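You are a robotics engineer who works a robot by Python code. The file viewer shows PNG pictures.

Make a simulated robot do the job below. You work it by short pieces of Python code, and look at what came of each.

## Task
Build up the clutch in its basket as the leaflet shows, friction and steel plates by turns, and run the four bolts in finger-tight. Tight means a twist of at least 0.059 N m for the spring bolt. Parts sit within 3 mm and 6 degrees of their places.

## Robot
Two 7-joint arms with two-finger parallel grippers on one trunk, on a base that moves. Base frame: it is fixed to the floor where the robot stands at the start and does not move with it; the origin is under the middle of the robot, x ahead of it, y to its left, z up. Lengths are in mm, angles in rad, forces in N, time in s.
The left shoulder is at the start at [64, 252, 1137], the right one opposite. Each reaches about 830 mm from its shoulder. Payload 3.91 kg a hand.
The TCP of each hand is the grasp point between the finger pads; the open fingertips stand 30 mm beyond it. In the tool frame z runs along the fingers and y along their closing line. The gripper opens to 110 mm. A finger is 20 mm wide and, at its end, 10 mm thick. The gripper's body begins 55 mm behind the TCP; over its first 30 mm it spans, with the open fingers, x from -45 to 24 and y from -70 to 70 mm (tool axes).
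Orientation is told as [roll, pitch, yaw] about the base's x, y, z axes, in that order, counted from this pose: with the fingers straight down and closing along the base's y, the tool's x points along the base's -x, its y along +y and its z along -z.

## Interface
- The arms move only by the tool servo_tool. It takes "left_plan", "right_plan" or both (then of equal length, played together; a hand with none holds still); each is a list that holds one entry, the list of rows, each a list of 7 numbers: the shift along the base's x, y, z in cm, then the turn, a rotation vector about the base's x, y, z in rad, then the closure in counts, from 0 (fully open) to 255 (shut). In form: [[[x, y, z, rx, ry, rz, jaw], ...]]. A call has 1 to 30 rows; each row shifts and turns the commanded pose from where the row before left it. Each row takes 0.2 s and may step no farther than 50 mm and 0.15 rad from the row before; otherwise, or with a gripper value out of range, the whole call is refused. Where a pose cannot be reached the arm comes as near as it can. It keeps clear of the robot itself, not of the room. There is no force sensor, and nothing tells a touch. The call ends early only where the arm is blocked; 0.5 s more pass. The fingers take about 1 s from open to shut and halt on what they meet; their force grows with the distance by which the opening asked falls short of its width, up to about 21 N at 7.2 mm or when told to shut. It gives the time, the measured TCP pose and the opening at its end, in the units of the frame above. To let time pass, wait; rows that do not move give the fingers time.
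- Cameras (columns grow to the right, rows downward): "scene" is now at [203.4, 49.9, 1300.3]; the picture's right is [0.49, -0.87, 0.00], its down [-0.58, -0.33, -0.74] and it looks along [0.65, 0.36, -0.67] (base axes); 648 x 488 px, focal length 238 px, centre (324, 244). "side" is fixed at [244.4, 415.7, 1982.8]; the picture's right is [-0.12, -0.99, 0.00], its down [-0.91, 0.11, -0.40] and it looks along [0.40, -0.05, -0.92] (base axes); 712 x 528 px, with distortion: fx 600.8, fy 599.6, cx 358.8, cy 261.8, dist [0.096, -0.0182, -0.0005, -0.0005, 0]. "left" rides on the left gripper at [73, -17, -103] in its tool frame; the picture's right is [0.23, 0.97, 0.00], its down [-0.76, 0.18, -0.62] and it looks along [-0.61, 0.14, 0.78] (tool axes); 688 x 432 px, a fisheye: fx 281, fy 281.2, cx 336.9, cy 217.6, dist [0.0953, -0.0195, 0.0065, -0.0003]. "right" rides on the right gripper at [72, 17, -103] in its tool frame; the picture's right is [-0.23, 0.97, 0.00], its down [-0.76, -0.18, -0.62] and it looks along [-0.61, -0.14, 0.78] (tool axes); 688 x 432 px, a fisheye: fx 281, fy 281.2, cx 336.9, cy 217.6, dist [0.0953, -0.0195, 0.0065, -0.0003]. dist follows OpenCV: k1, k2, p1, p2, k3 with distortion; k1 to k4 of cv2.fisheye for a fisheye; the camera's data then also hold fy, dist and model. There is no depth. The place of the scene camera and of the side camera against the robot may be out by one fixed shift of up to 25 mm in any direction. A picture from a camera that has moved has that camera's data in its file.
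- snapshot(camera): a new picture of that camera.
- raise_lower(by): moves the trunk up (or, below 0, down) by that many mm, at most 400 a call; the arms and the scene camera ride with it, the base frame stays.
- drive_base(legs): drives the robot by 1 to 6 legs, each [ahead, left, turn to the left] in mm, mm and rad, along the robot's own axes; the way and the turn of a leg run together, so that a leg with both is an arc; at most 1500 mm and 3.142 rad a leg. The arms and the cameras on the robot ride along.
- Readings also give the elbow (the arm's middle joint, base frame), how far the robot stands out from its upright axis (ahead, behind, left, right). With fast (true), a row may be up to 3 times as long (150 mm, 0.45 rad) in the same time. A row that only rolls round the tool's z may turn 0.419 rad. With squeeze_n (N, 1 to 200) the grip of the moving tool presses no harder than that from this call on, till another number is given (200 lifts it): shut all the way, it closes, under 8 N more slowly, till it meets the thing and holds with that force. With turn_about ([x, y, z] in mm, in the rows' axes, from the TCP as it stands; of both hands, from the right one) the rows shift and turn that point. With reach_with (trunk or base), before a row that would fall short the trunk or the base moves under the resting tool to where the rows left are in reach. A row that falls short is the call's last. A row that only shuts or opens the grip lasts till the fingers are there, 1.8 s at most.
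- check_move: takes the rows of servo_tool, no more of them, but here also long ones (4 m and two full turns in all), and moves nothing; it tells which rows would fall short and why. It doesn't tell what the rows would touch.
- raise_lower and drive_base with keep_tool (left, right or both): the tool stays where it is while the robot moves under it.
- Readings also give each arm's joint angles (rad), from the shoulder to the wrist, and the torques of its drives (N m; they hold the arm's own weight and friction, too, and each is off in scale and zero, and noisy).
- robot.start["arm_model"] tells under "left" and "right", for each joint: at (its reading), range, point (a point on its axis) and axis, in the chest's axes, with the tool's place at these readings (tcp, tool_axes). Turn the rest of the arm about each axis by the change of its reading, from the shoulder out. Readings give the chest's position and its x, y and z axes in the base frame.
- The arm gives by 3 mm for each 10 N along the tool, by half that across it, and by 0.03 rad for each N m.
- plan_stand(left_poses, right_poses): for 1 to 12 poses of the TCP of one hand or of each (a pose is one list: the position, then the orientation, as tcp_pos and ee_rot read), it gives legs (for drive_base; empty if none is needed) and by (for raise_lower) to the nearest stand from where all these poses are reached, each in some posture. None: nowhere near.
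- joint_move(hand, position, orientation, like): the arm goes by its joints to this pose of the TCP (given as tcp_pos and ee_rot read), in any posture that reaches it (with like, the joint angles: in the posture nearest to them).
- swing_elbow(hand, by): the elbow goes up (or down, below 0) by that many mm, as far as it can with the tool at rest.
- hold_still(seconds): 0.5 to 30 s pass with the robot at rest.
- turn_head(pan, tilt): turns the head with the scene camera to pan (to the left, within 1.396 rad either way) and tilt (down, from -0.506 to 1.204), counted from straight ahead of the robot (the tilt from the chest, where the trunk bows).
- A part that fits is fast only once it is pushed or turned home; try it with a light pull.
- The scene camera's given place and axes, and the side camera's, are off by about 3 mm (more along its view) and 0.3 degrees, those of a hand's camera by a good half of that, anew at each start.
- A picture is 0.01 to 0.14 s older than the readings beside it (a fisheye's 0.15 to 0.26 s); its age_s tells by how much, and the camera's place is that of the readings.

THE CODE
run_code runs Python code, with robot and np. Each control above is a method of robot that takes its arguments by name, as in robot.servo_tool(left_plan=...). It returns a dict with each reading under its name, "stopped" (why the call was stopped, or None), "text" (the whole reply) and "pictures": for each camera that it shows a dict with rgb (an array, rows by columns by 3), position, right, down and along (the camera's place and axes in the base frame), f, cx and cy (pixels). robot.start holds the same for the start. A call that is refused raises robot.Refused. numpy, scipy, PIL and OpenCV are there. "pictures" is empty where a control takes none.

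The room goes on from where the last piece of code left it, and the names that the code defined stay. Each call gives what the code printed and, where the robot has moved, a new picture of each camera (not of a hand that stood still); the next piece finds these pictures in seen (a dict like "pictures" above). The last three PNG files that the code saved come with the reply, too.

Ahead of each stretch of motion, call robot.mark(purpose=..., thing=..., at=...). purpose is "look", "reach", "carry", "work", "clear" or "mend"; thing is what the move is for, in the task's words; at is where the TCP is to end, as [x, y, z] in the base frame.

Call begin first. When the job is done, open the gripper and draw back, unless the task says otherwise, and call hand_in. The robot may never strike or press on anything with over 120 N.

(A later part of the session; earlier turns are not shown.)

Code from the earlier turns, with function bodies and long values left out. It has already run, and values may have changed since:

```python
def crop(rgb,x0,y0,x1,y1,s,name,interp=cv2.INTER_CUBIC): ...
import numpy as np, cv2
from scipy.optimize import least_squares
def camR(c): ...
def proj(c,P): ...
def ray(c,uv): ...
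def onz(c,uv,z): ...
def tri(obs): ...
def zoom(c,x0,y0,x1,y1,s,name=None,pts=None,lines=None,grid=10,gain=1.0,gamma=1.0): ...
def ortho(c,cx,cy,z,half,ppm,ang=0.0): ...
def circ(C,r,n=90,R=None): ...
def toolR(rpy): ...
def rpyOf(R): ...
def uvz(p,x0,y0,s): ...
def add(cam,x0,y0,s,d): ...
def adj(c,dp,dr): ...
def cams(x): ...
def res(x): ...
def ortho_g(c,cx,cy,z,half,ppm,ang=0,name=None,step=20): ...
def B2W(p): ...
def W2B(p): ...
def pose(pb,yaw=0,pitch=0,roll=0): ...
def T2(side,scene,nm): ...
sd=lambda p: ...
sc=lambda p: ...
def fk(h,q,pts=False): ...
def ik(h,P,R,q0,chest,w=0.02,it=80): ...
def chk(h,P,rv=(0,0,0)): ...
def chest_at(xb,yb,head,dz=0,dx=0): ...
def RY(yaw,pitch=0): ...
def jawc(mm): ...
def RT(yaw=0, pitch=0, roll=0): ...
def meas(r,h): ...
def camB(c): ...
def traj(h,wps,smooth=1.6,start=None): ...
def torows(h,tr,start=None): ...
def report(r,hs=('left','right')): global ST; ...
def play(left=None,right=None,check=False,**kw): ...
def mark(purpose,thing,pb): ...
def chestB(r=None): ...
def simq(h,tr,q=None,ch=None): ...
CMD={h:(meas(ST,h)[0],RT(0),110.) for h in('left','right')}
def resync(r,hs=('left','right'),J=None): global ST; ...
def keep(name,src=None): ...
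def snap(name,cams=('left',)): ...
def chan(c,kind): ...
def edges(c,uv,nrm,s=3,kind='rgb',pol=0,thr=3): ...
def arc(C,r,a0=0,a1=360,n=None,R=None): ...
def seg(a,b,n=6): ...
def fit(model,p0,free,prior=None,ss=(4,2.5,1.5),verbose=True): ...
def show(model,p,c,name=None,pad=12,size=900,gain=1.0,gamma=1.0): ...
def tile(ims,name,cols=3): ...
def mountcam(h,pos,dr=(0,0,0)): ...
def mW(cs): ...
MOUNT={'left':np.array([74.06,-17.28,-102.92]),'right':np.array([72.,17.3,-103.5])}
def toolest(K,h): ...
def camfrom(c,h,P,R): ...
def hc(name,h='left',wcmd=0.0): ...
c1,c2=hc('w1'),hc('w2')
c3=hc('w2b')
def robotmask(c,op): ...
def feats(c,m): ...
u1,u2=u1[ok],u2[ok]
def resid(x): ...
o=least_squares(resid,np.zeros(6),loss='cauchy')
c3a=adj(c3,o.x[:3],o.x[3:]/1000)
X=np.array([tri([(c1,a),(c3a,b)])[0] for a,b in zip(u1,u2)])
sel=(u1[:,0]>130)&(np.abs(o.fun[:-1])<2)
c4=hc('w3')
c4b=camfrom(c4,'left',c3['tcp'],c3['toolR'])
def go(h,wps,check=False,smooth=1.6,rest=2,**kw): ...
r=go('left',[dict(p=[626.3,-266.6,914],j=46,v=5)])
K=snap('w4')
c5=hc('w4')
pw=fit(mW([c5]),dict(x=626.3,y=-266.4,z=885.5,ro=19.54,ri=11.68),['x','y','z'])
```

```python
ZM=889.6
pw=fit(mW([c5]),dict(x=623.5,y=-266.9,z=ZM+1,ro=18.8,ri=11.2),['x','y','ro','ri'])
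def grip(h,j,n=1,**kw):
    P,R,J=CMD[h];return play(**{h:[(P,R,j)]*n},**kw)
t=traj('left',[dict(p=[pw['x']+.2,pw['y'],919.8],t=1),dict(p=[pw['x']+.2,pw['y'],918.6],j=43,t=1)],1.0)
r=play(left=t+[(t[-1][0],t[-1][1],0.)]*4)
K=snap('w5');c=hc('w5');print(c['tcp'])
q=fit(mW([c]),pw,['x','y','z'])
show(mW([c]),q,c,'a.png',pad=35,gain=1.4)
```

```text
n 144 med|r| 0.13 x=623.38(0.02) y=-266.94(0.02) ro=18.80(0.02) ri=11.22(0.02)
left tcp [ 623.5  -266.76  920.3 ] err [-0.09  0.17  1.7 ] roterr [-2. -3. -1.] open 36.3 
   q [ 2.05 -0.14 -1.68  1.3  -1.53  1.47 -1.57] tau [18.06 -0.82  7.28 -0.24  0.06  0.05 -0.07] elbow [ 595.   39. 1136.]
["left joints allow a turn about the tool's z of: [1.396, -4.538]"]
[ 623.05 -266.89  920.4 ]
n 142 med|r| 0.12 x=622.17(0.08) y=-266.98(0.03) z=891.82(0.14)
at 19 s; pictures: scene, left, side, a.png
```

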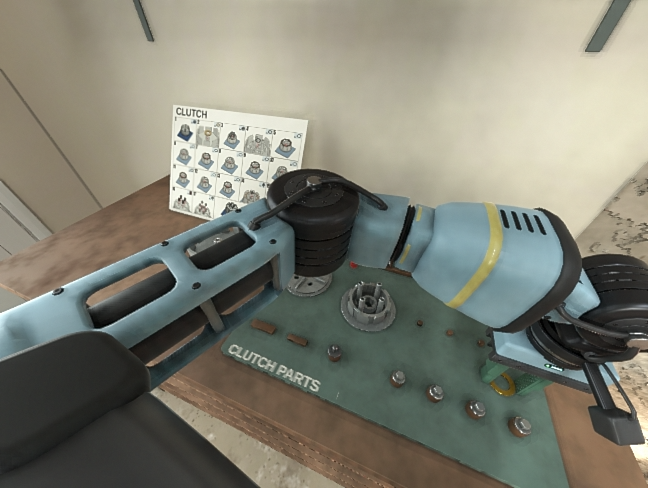

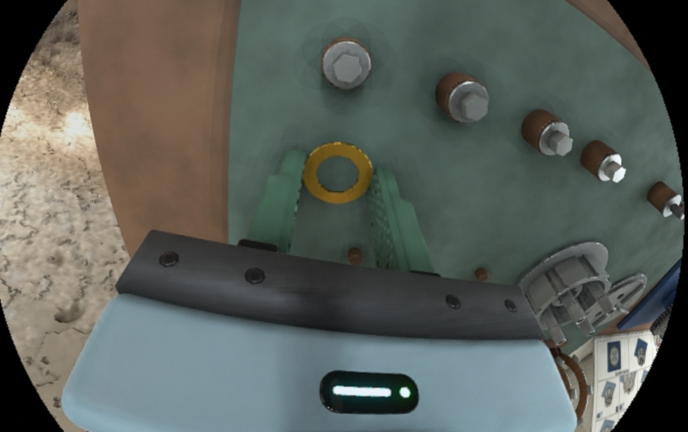

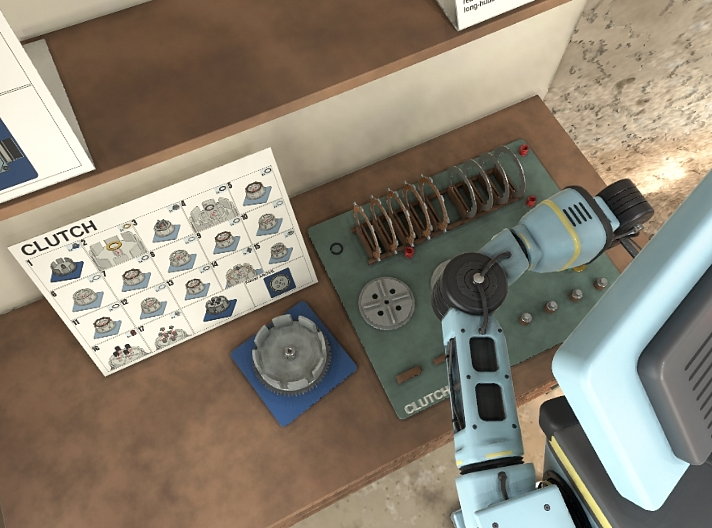

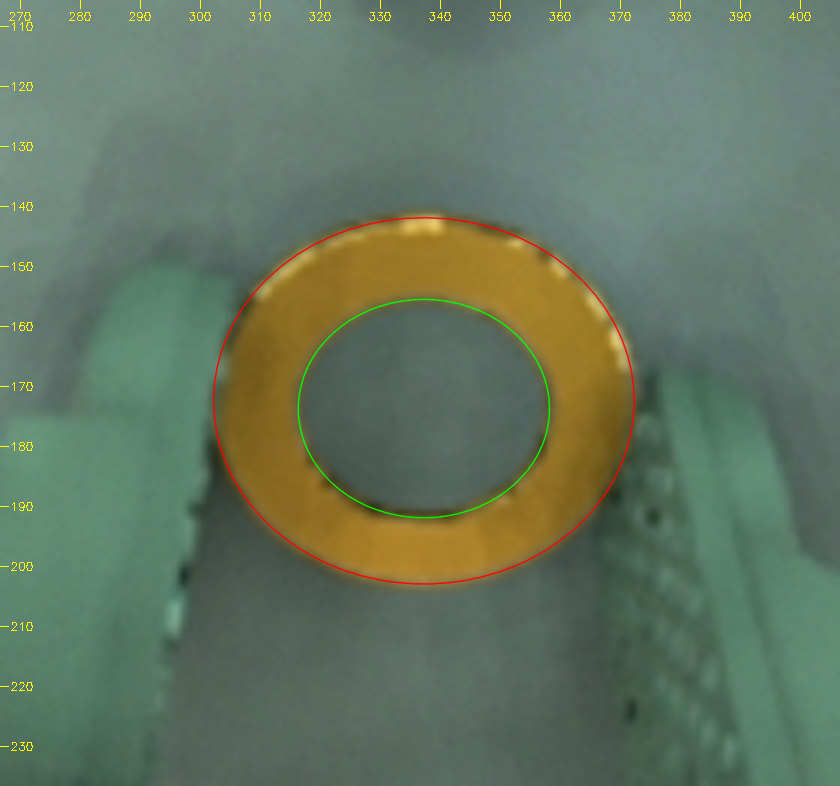

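```python
mark('carry','thrust washer',[681,312,965])
w=[dict(p=[624,-266,950],v=20),dict(p=[640,-150,1020]),dict(p=[675,230,1035]),dict(p=[680,313,1020],v=30)]
go('left',w,check=True)
r=go('left',w,rest=3)
K=snap('w6',('left','scene'));c=hc('w6');print(c['tcp'])
zoom(c,230,40,460,260,5,'a.png',gain=1.2)
```

```text
21 rows: every row is in reach
left tcp [ 679.69  313.17 1020.6 ] err [-0.31  0.17  0.6 ] roterr [-2. -3. -1.] open 36.4 
   q [ 2.16  1.38 -1.49  1.86 -1.49  1.75 -2.52] tau [12.16 -3.04  8.35 -0.35  0.13  0.12  0.03] elbow [ 418.  465. 1150.]
["left joints allow a turn about the tool's z of: [0.349, -5.411]"]
[ 679.84  313.57 1020.82]
at 24 s; pictures: scene, left, side, a.png
```

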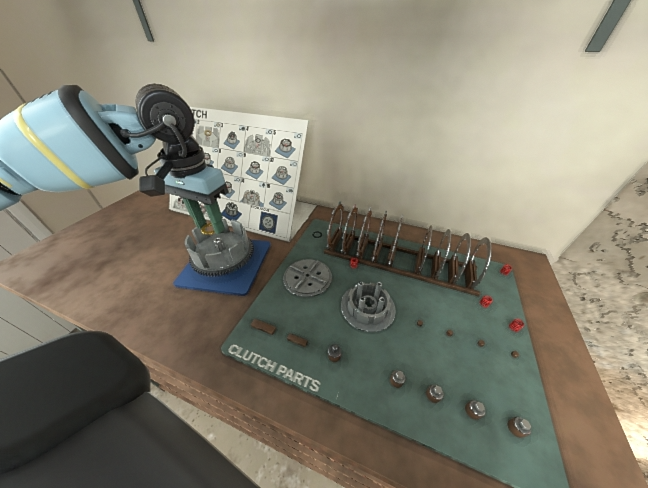

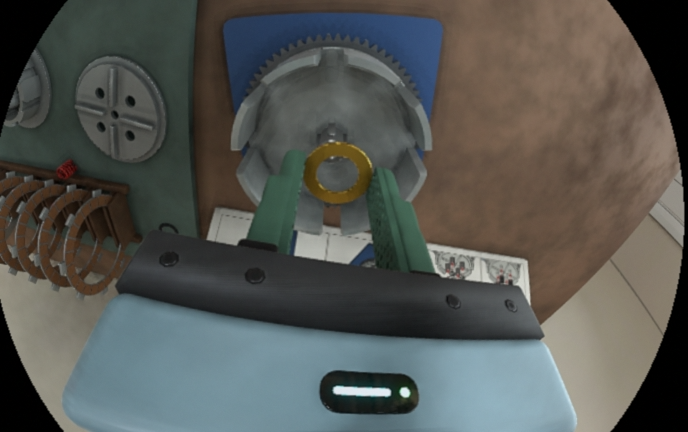

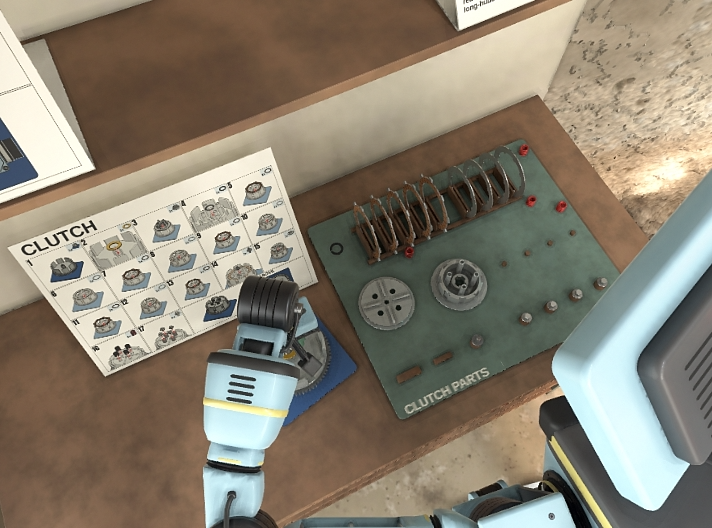

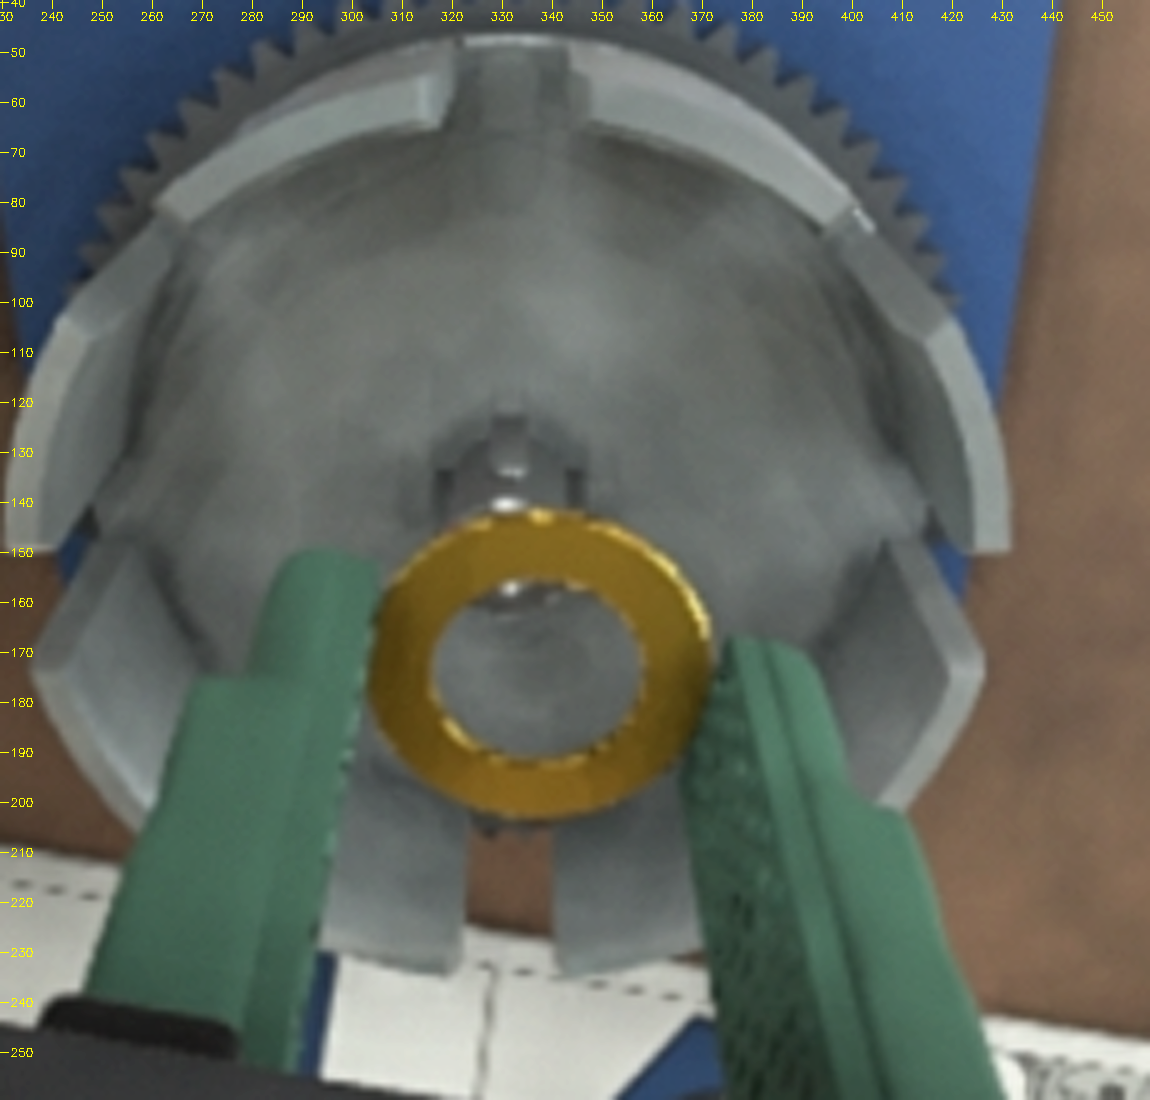

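```python
def fingermask(h,op,extra=None):
    m=np.full((432,688),255,np.uint8)
    if h=='left':cv2.fillPoly(m,[np.array([[148,222],[545,275],[555,335],[585,431],[50,431],[55,370],[108,285]])],0)
    else:cv2.fillPoly(m,[np.array([[135,282],[552,220],[575,295],[630,380],[630,431],[85,431],[120,340]])],0)
    mc=mountcam(h,MOUNT[h])
    for s in(-1,1):
        P=[[x,s*(op/2+y),z] for x in(-11.5,11.5) for y in(-1.5,12) for z in(31.5,0)]
        cv2.fillConvexPoly(m,cv2.convexHull(proj(mc,P).astype(np.int32)),0)
        P=[[x,s*(op/2+y),z] for x in(-12,12) for y in(-1.5,19) for z in(12,-60)]
        cv2.fillConvexPoly(m,cv2.convexHull(proj(mc,P).astype(np.int32)),0)
    if extra is not None:
        for e in extra:cv2.fillConvexPoly(m,cv2.convexHull(proj(mc,e).astype(np.int32)),0)
    yy,xx=np.mgrid[:432,:688];m[np.hypot(xx-337,yy-217.6)>338]=0
    return lambda uv:m[np.clip(uv[:,1].astype(int),0,431),np.clip(uv[:,0].astype(int),0,687)]>0
def pol(C,r,a,z=0,t=0):
    a=np.radians(a);return np.array([C[0]+r*np.cos(a)-t*np.sin(a),C[1]+r*np.sin(a)+t*np.cos(a),z])
def mBasket(cs,floor=True,gear=False):
    def m(p):
        L=[]
        for i,(c,mk) in enumerate(cs):
            C=[p['x']+p.get('dx%d'%i,0),p['y']+p.get('dy%d'%i,0)];dz=p.get('dz%d'%i,0);o=dict(mask=mk,thr=2)
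            view=np.degrees(np.arctan2(*(c['position'][:2]-[680,313])[::-1]))
            for k in range(8):
                a=p['ph']+45*k;da=(13+45*k+22.5-view+180)%360-180
                for r in('ro','ri'):
                    if (r=='ro' and abs(da)>50) or (r=='ri' and abs(da)<110):
                        L.append((c,arc(C+[p['zt']+dz],p[r],a+11,a+34,8),o))
                if abs(da)>120:
                    for aa,t in((a,p['hw']),(a+45,-p['hw'])):
                        side=np.sign(np.dot(pol([0,0],0,13+45*k+(0 if t>0 else 45),0,np.sign(t))[:2],c['position'][:2]-pol([680,313],60,13+45*k+(0 if t>0 else 45))[:2]))
                        r=np.sqrt((p['ri'] if side>0 else p['ro'])**2-t*t)
                        L.append((c,seg(pol(C,r,aa,p['zt']-5+dz,t),pol(C,r,aa,p['zt']-20+dz,t),6),o))
                    if floor:L.append((c,arc(C+[p['zf']+dz],p['ri'],a+11,a+34,8),o))
        return L
    return m
c6=hc('w6');cp3=hc('p3')
mk6=fingermask('left',36.4,[circ([1,0,29],20.5)]);mk3=fingermask('left',110)
pb=dict(x=680,y=313,zt=968,zf=934,ro=63.5,ri=58.5,ph=13,hw=6.5)
tile([show(mBasket([(c6,mk6)]),pb,c6,size=750),show(mBasket([(cp3,mk3)]),pb,cp3,size=750)],'a.png')
print(tri([(cp3,np.array([374.6,141.3])),(hc('p1','left'),np.array([359,205.2])),(hc('p1','right'),np.array([606,98.1])),(hc('p0','left'),np.array([419.1,237.6]))]))
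for a,b in[((363,204.5),(321.5,234.5)),((379.5,204.5),(342,235)),((444.7,141.3),(431.8,150)),((305.3,138.5),(230.3,149.5))]:print(tri([(cp3,np.array(a)),(c6,np.array(b))]))
```

```text
(array([685.61, 310.84, 953.43]), array([-0.04, -0.2 ,  0.95,  0.5 , -1.38, -1.33,  0.3 ,  2.02]))
(array([755.33, 318.78, 957.27]), array([-0.58, -0.77,  0.43,  0.58]))
(array([747.76, 333.87, 962.3 ]), array([-0.85, -0.99,  0.62,  0.74]))
(array([668.72, 378.5 , 948.84]), array([-0.52, -0.76,  0.37,  0.54]))
(array([691.18, 247.21, 965.84]), array([-0.2 , -1.32,  0.18,  0.94]))
at 24 s; pictures: a.png
```

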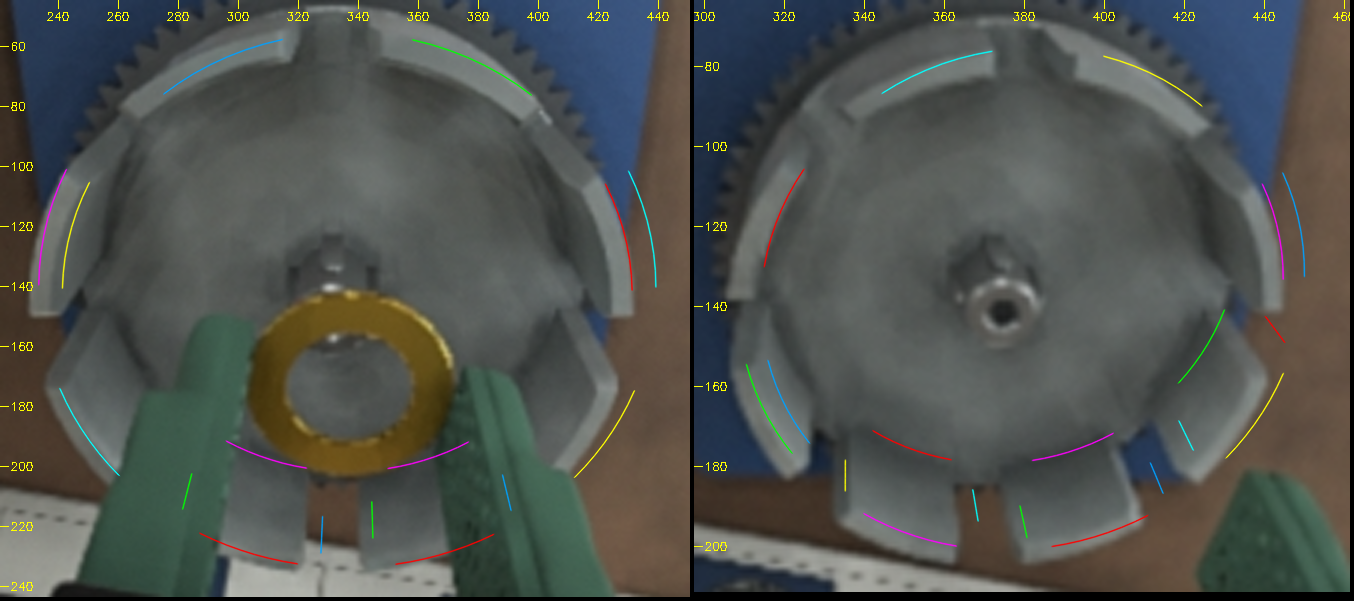

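```python
pb=dict(x=682,y=309.7,zt=966,zf=932,ro=63.5,ri=58.5,ph=13,hw=6.5)
pb=fit(mBasket([(c6,mk6)]),pb,['x','y','zf','ro','ri','ph','hw'])
pb.update(dx1=0,dy1=0,dz1=0)
pb=fit(mBasket([(c6,mk6),(cp3,mk3)]),pb,['dx1','dy1','dz1'])
def mPP(cs):
    def m(p):
        L=[]
        for i,(c,mk) in enumerate(cs):
            d=np.array([p.get('dx%d'%i,0),p.get('dy%d'%i,0),p.get('dz%d'%i,0)]);C=np.array([p['px'],p['py'],p['pz']])+d;o=dict(mask=mk,thr=3)
            view=np.degrees(np.arctan2(*(c['position'][:2]-[709,106])[::-1]))
            for k in range(4):L.append((c,arc(pol(C,p['pr'],p['pa']+90*k,C[2]),p['hr'],0,340,18),o))
            L.append((c,arc(C,p['cr'],0,340,18),o))
            if 'my' in p:L.append((c,seg(d+[620,p['my']+p['ms']*-.07,ZM],d+[780,p['my']+p['ms']*.09,ZM],30),dict(mask=mk,kind='RG',thr=2)))
        return L
    return m
q=dict(px=707,py=106,pz=899,pr=25.3,pa=36,hr=5.4,cr=4.3,my=183,ms=0)
q=fit(mPP([(c6,mk6)]),q,['px','py','pr','pa','hr','cr','my','ms'],ss=(6,3,1.5))
tile([show(mBasket([(c6,mk6)]),pb,c6,size=750),show(mPP([(c6,mk6)]),q,c6,size=750)],'a.png')
allp={**pb,**q}
cs=[(c6,mk6),(cp3,mk3)]
allp=fit(lambda p:mBasket(cs)(p)+mPP(cs)(p),allp,['x','y','zt','zf','ro','ri','ph','hw','px','py','pz','pr','pa','hr','cr','my','ms','dx1','dy1','dz1'],prior=dict(dx1=4,dy1=4,dz1=4),ss=(3,2,1.5))
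```

```text
n 78 med|r| 0.14 x=684.85(0.07) y=310.58(0.04) zf=925.18(0.47) ro=63.54(0.04) ri=58.99(0.06) ph=12.60(0.08) hw=7.03(0.08)
n 201 med|r| 0.16 dx1=1.91(0.07) dy1=0.56(0.07) dz1=0.11(0.14)
n 120 med|r| 0.08 px=708.37(0.05) py=106.47(0.05) pr=24.90(0.06) pa=36.27(0.14) hr=5.36(0.04) cr=4.27(0.08) my=185.99(0.06) ms=-7.05(1.39)
n 436 med|r| 0.14 x=681.75(0.18) y=310.03(0.05) zt=972.55(0.38) zf=932.43(0.51) ro=60.91(0.14) ri=56.66(0.13) ph=12.61(0.06) hw=6.73(0.06) px=704.24(0.20) py=113.88(0.35) pz=907.77(0.44) pr=23.90(0.06) pa=36.12(0.11) hr=5.09(0.03) cr=4.01(0.07) my=186.01(0.06) ms=-10.02(1.06) dx1=1.04(0.06) dy1=-1.36(0.08) dz1=3.18(0.16)
at 24 s; pictures: a.png
```

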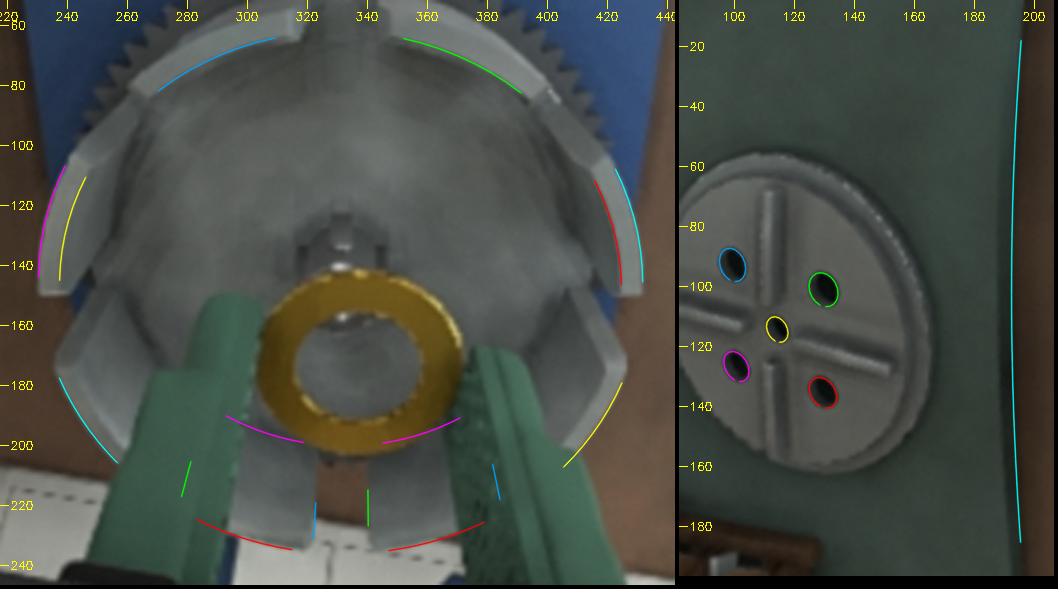

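```python
allp['zt']=968.3
allp=fit(lambda p:mBasket(cs)(p),allp,['x','y','zf','ro','ri','ph','hw','dx1','dy1','dz1'],ss=(3,2,1.5))
d=np.array([allp['dx1'],allp['dy1'],allp['dz1']])
o=least_squares(lambda z:proj(cp3,np.array([allp['x'],allp['y'],z[0]])+d)[0]-[374.6,141.3],[955.]);print('shaft top',o.x,o.fun)
q=fit(mW([c6]),dict(pw,x=679,y=313.5,z=992),['x','y','z']);off=np.array([q['x'],q['y'],q['z']])-c6['tcp'];print('washer off',off)
tg=np.array([allp['x'],allp['y'],o.x[0]+6])-off;print(tg)
r=go('left',[dict(p=tg,v=12)],rest=3)
K=snap('w7');c7=hc('w7');print(c7['tcp'])
zoom(c7,280,120,395,220,10,'a.png',gain=1.3)
```

```text
n 197 med|r| 0.15 x=683.73(0.06) y=310.38(0.03) zf=926.72(0.28) ro=62.57(0.04) ri=58.18(0.05) ph=12.61(0.06) hw=6.90(0.05) dx1=1.73(0.08) dy1=-0.05(0.08) dz1=1.30(0.20)
shaft top [953.47] [-0.34  0.1 ]
n 142 med|r| 0.20 x=679.13(0.09) y=313.47(0.03) z=991.81(0.16)
washer off [ -0.71  -0.1  -29.01]
[684.44 310.49 988.48]
left tcp [685.14 310.89 989.5 ] err [0.7  0.4  1.02] roterr [-2. -3. -1.] open 36.4 
   q [ 2.09  1.38 -1.51  1.86 -1.53  1.68 -2.52] tau [12.31 -1.31  8.59 -0.23  0.09  0.12 -0.06] elbow [ 423.  464. 1145.]
["left joints allow a turn about the tool's z of: [0.349, -5.411]"]
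[685.19 310.71 989.17]
at 25 s; pictures: scene, left, side, a.png
```

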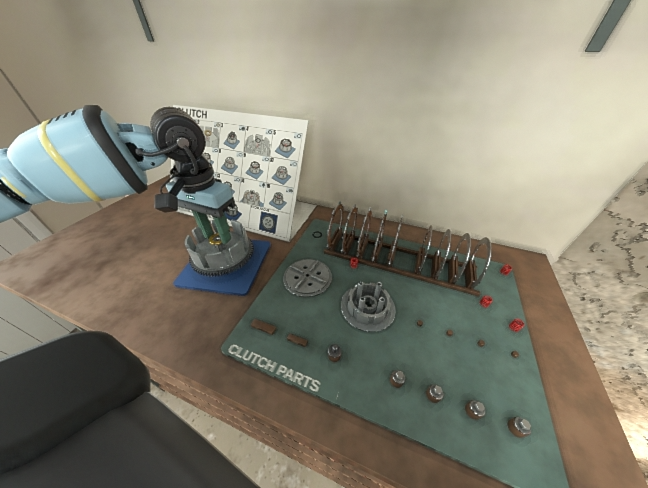

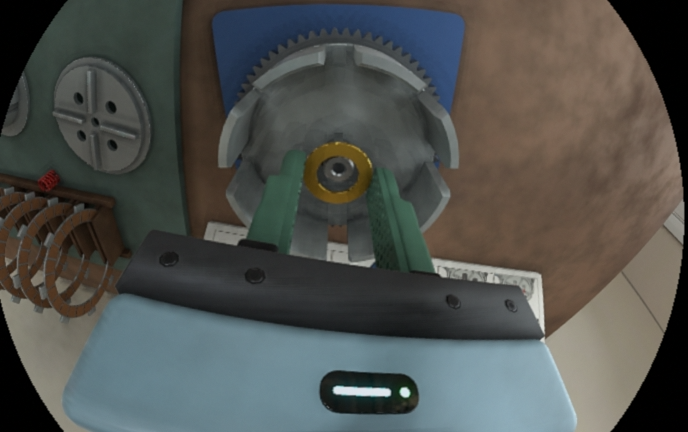

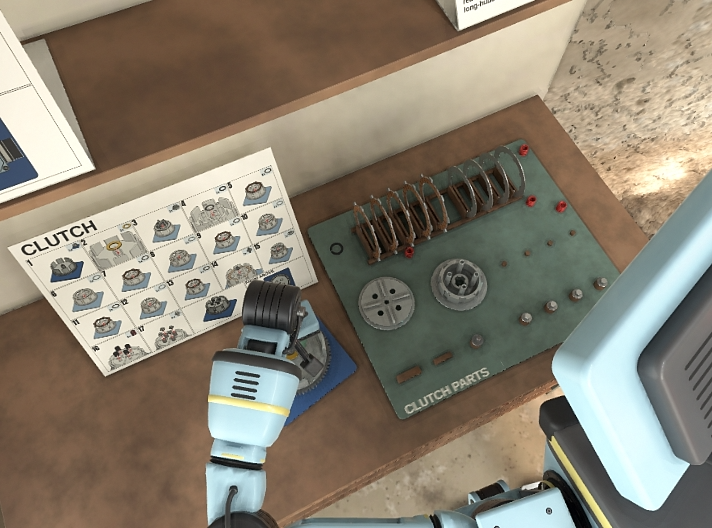

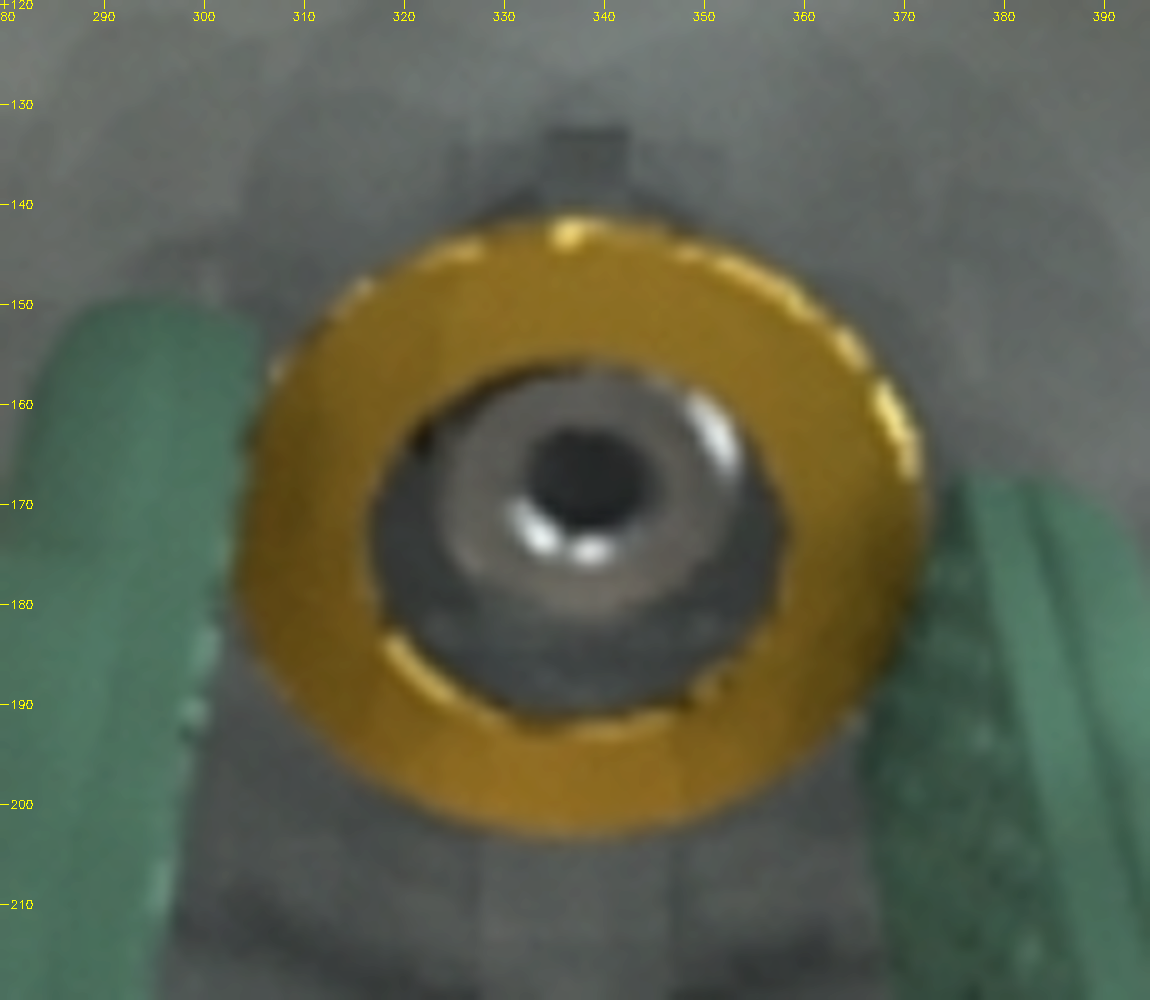

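```python
cs=[(c6,mk6),(c7,mk6)]
pb=dict(allp,dx1=0,dy1=0,dz1=0)
pb=fit(mBasket(cs),pb,['x','y','zt','zf','ro','ri','ph','hw','dx1','dy1','dz1'],prior=dict(dx1=.4,dy1=.4,dz1=.3),ss=(3,2,1.5))
for zt in(966,968.3,970.5):
    q=fit(mBasket([(c7,mk6)]),dict(pb,zt=zt,x=pb['x']-(zt-pb['zt'])*.6),['x','y','zf','ro','ri','ph','hw'],ss=(4,2,1.5))
    o=least_squares(lambda z:proj(c7,[q['x'],q['y'],z[0]])[0]-[338.4,168.3],[955.]);print(zt,'shaft top',o.x,o.fun)
    o=least_squares(lambda z:proj(c7,pol([q['x'],q['y']],z[0],192.6,q['zf']))[0]-[338.3,132.3],[10.]);print('   spline foot r',o.x,o.fun)
w=fit(mW([c7]),dict(pw,x=684.4,y=310.6,z=960),['x','y','z'])
show(mBasket([(c7,mk6)]),pb,c7,'a.png',size=1100,gain=1.2)
```

```text
n 146 med|r| 0.15 x=683.90(0.79) y=310.39(0.14) zt=967.98(1.55) zf=924.58(2.00) ro=62.72(0.64) ri=58.30(0.59) ph=12.74(0.06) hw=6.96(0.09) dx1=-0.35(0.08) dy1=0.55(0.05) dz1=-0.07(0.30)
n 73 med|r| 0.13 x=684.68(0.07) y=311.21(0.03) zf=925.16(0.26) ro=63.68(0.04) ri=59.21(0.05) ph=12.90(0.09) hw=7.09(0.09)
966 shaft top [952.94] [-0.27  0.  ]
   spline foot r [10.49] [0.01 0.  ]
n 76 med|r| 0.13 x=683.33(0.07) y=310.89(0.03) zf=923.81(0.25) ro=62.51(0.04) ri=58.13(0.05) ph=12.90(0.09) hw=6.95(0.09)
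968.3 shaft top [955.48] [-0.26  0.  ]
   spline foot r [8.58] [-0.03 -0.  ]
n 77 med|r| 0.14 x=682.05(0.07) y=310.58(0.03) zf=926.77(0.24) ro=61.40(0.04) ri=57.10(0.05) ph=12.87(0.09) hw=6.83(0.08)
970.5 shaft top [957.9] [-0.26  0.  ]
   spline foot r [8.42] [-0.03 -0.  ]
n 142 med|r| 0.21 x=684.56(0.09) y=310.64(0.03) z=960.05(0.15)
at 25 s; pictures: a.png
```

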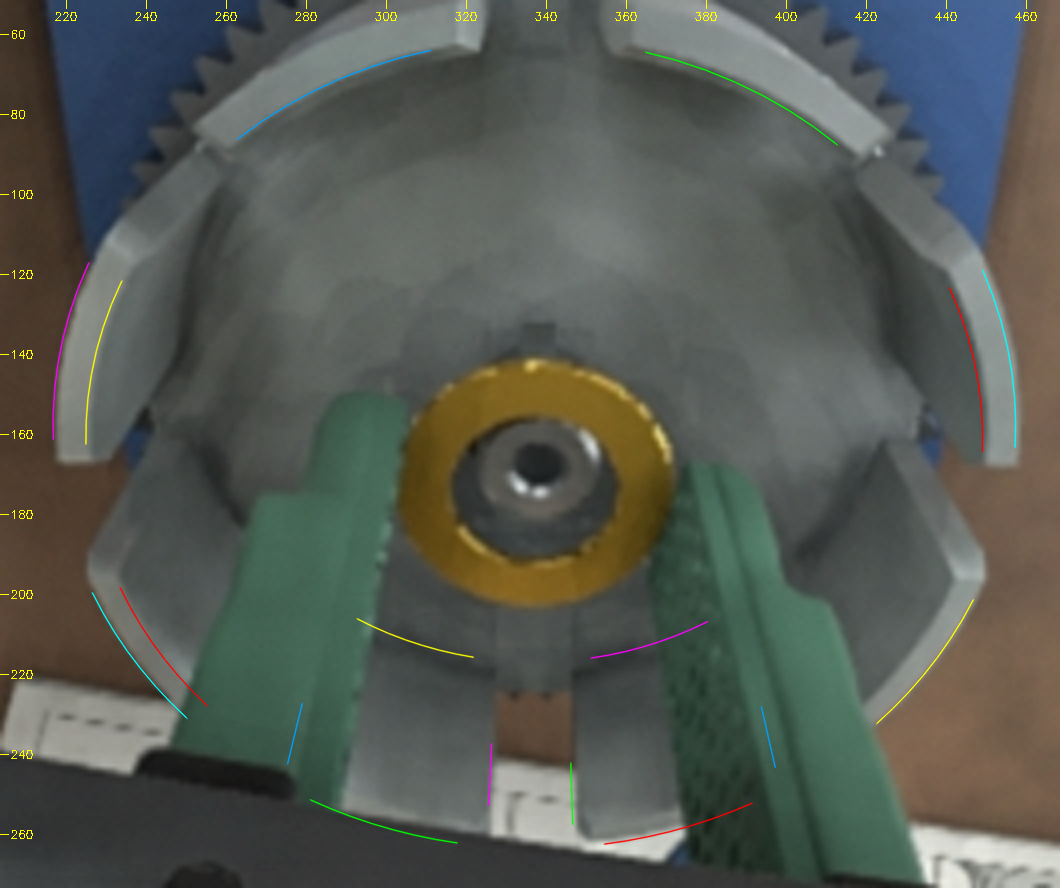

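```python
def rel(h,d): return CMD[h][0]+np.array(d,float)
r=go('left',[dict(p=rel('left',[-1.0,.3,-3]),v=4),dict(p=rel('left',[-1.0,.3,-8]),v=4)],rest=3)
K=snap('w8');c8=hc('w8');print(c8['tcp'])
q=fit(mBasket([(c8,mk6)]),dict(pb),['x','y','zt','ph'],ss=(4,2,1.5))
w=fit(mW([c8]),dict(pw,x=683.5,y=310.9,z=952),['x','y','z'])
zoom(c8,280,120,395,220,10,'a.png',gain=1.3)
```

```text
left tcp [683.85 311.12 981.4 ] err [0.4  0.33 0.92] roterr [-2. -3. -1.] open 36.4 
   q [ 2.08  1.38 -1.52  1.87 -1.54  1.66 -2.52] tau [11.75 -1.41  8.55 -0.38  0.05  0.14 -0.04] elbow [ 416.  464. 1141.]
["left joints allow a turn about the tool's z of: [0.349, -5.411]"]
[683.42 311.03 980.43]
n 63 med|r| 0.19 x=683.64(0.03) y=311.37(0.03) zt=966.63(0.08) ph=12.68(1.25)
n 142 med|r| 0.17 x=682.52(0.08) y=310.92(0.03) z=951.99(0.15)
at 27 s; pictures: scene, left, side, a.png
```

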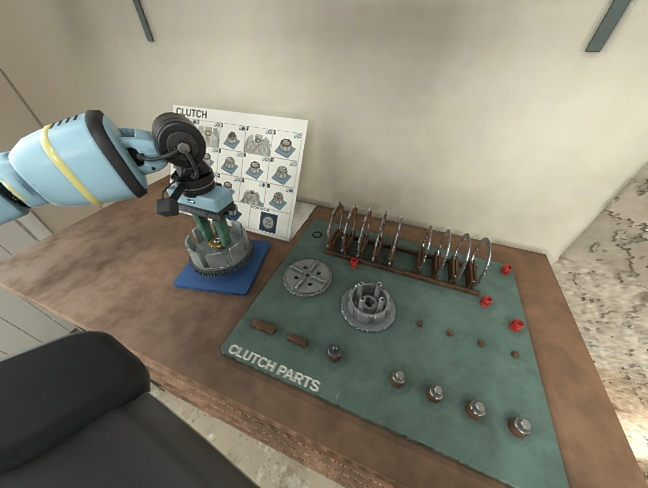

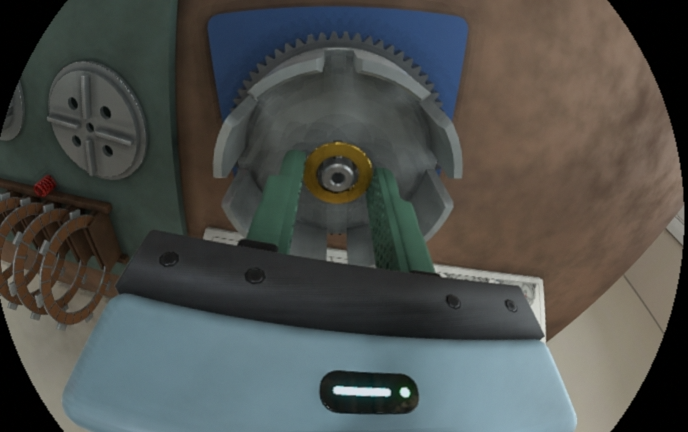

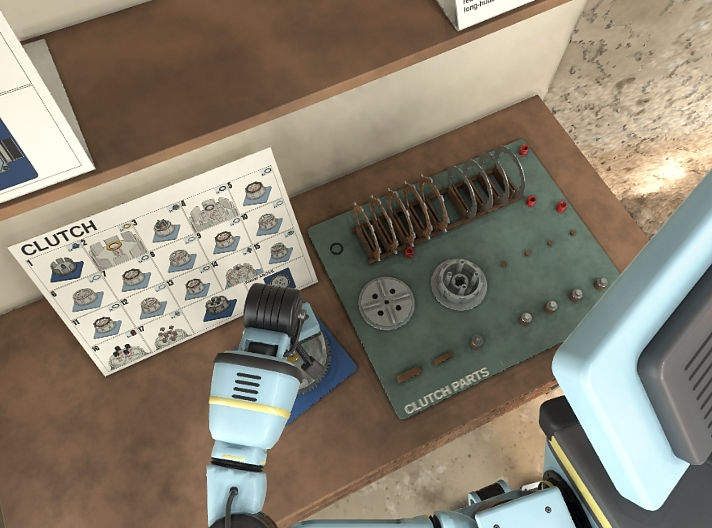

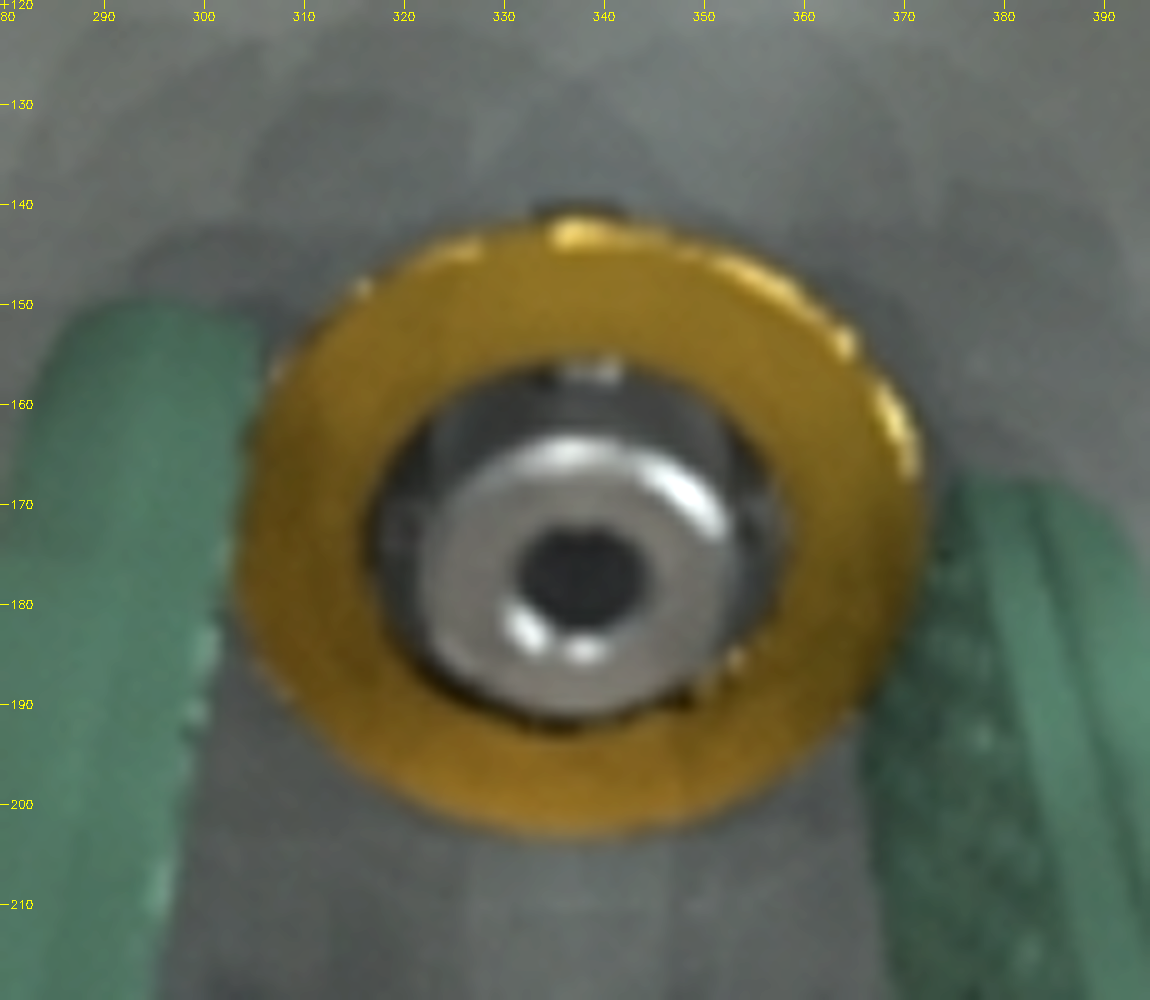

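```python
r=go('left',[dict(p=rel('left',[.6,.35,-1.5]),v=2),dict(p=rel('left',[.6,.35,-16]),v=4)],rest=3)
K=snap('w9');c9=hc('w9');print(c9['tcp'])
q=fit(mBasket([(c9,mk6)]),dict(pb,x=683.6,y=311.3,zt=967),['x','y','zt'],ss=(4,2,1.5))
w=fit(mW([c9]),dict(pw,x=683.5,y=311.3,z=936),['x','y','z'])
zoom(c9,280,120,395,220,10,'a.png',gain=1.3)
```

```text
left tcp [683.9  309.73 965.4 ] err [-0.14 -1.41  0.92] roterr [-3. -2. -1.] open 36.3 
   q [ 2.05  1.39 -1.53  1.87 -1.55  1.62 -2.52] tau [11.6  -0.59  8.33 -0.67 -0.36 -0.27 -0.02] elbow [ 416.  463. 1140.]
["left joints allow a turn about the tool's z of: [0.349, -5.411]"]
[684.25 309.83 964.99]
n 62 med|r| 0.15 x=684.34(0.03) y=310.11(0.03) zt=967.30(0.06)
n 98 med|r| 0.28 x=684.35(0.11) y=310.04(0.04) z=934.98(0.24)
at 29 s; pictures: scene, left, side, a.png
```

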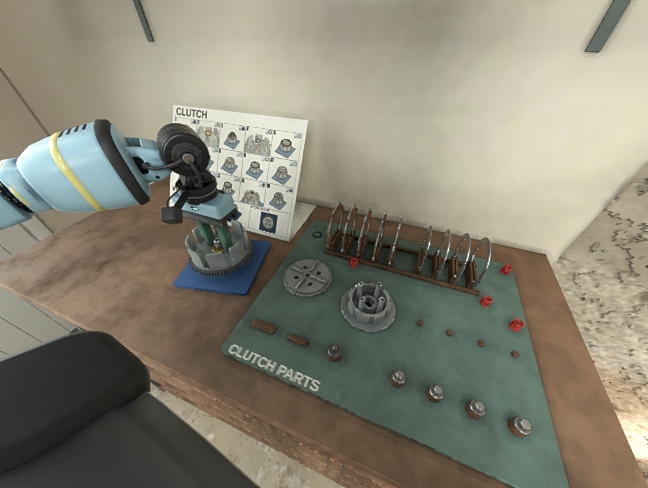

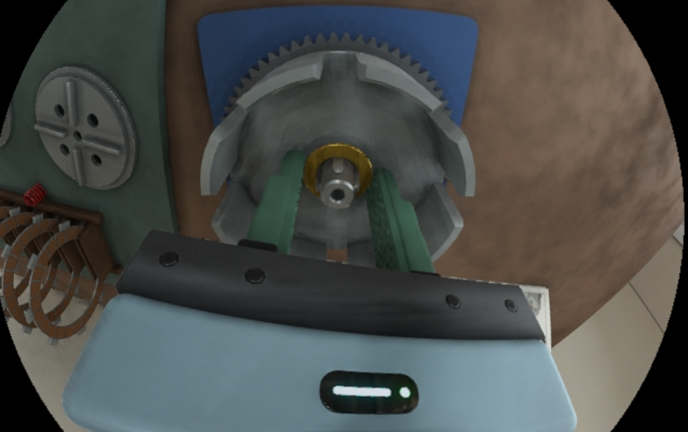

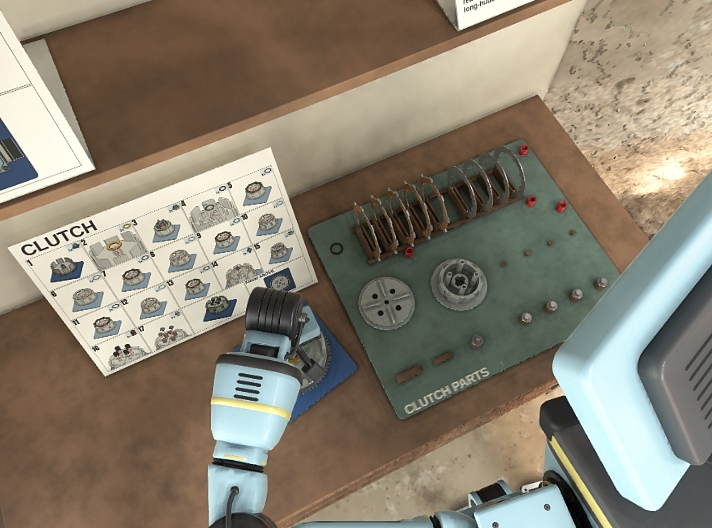

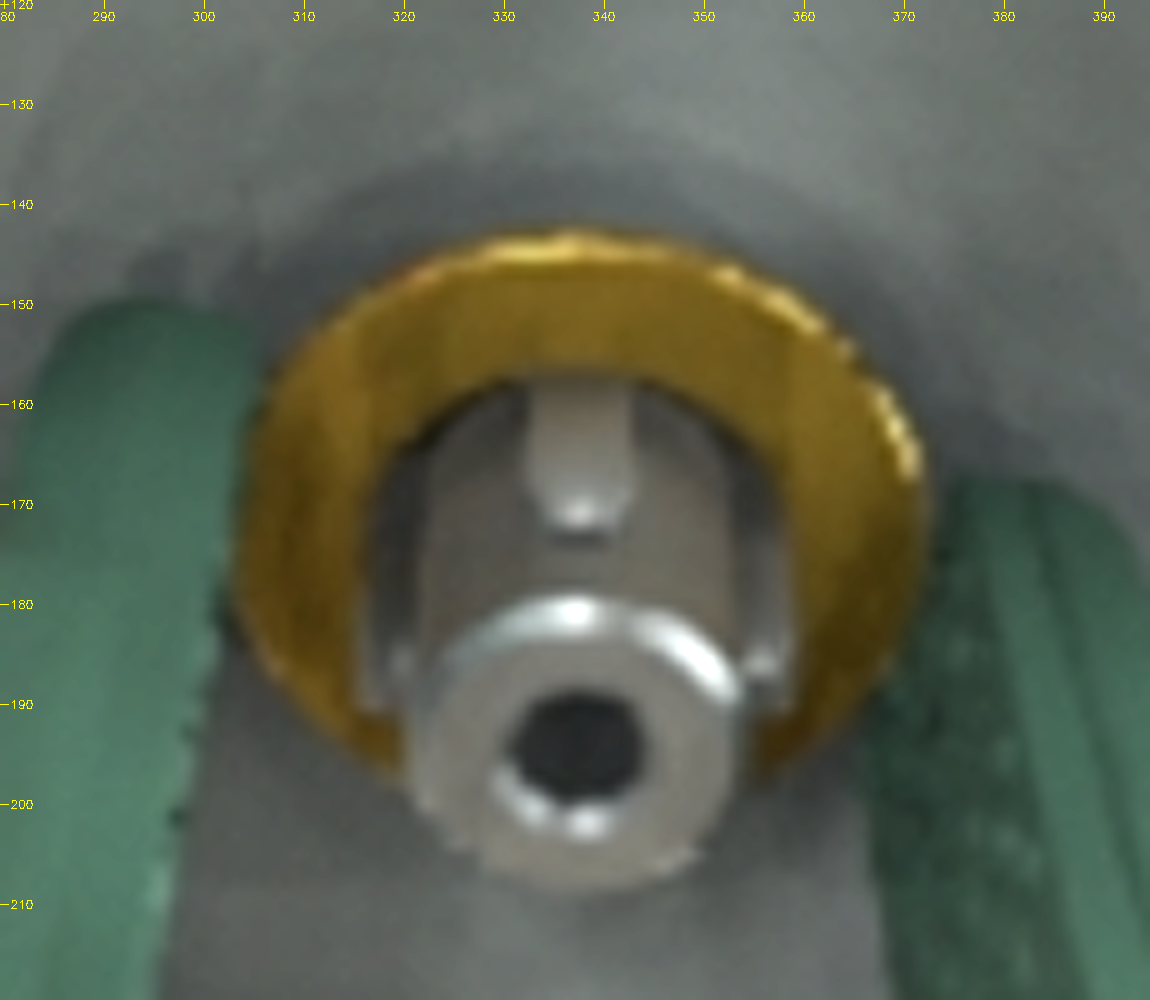

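```python
r=go('left',[dict(p=rel('left',[0,-.4,-9]),v=3.5)],rest=3)
K=snap('w10');c10=hc('w10');print(c10['tcp'])
q=fit(mBasket([(c10,mk6)]),dict(pb,x=684.3,y=310.3,zt=967),['x','y','zt'],ss=(4,2,1.5))
zoom(c10,280,120,395,230,10,'a.png',gain=1.3)
```

```text
left tcp [683.81 310.39 962.4 ] err [-0.23 -0.34  6.92] roterr [-0. -1. -0.] open 36.4 
   q [ 2.13  1.39 -1.63  1.87 -1.55  1.59 -2.52] tau [ 7.11 -2.34  4.92 -0.36 -0.28 -0.75 -0.02] elbow [ 418.  464. 1146.]
["left joints allow a turn about the tool's z of: [0.349, -5.411]"]
[683.8  310.74 961.72]
n 61 med|r| 0.19 x=683.88(0.03) y=311.11(0.03) zt=967.38(0.07)
at 31 s; pictures: scene, left, side, a.png
```

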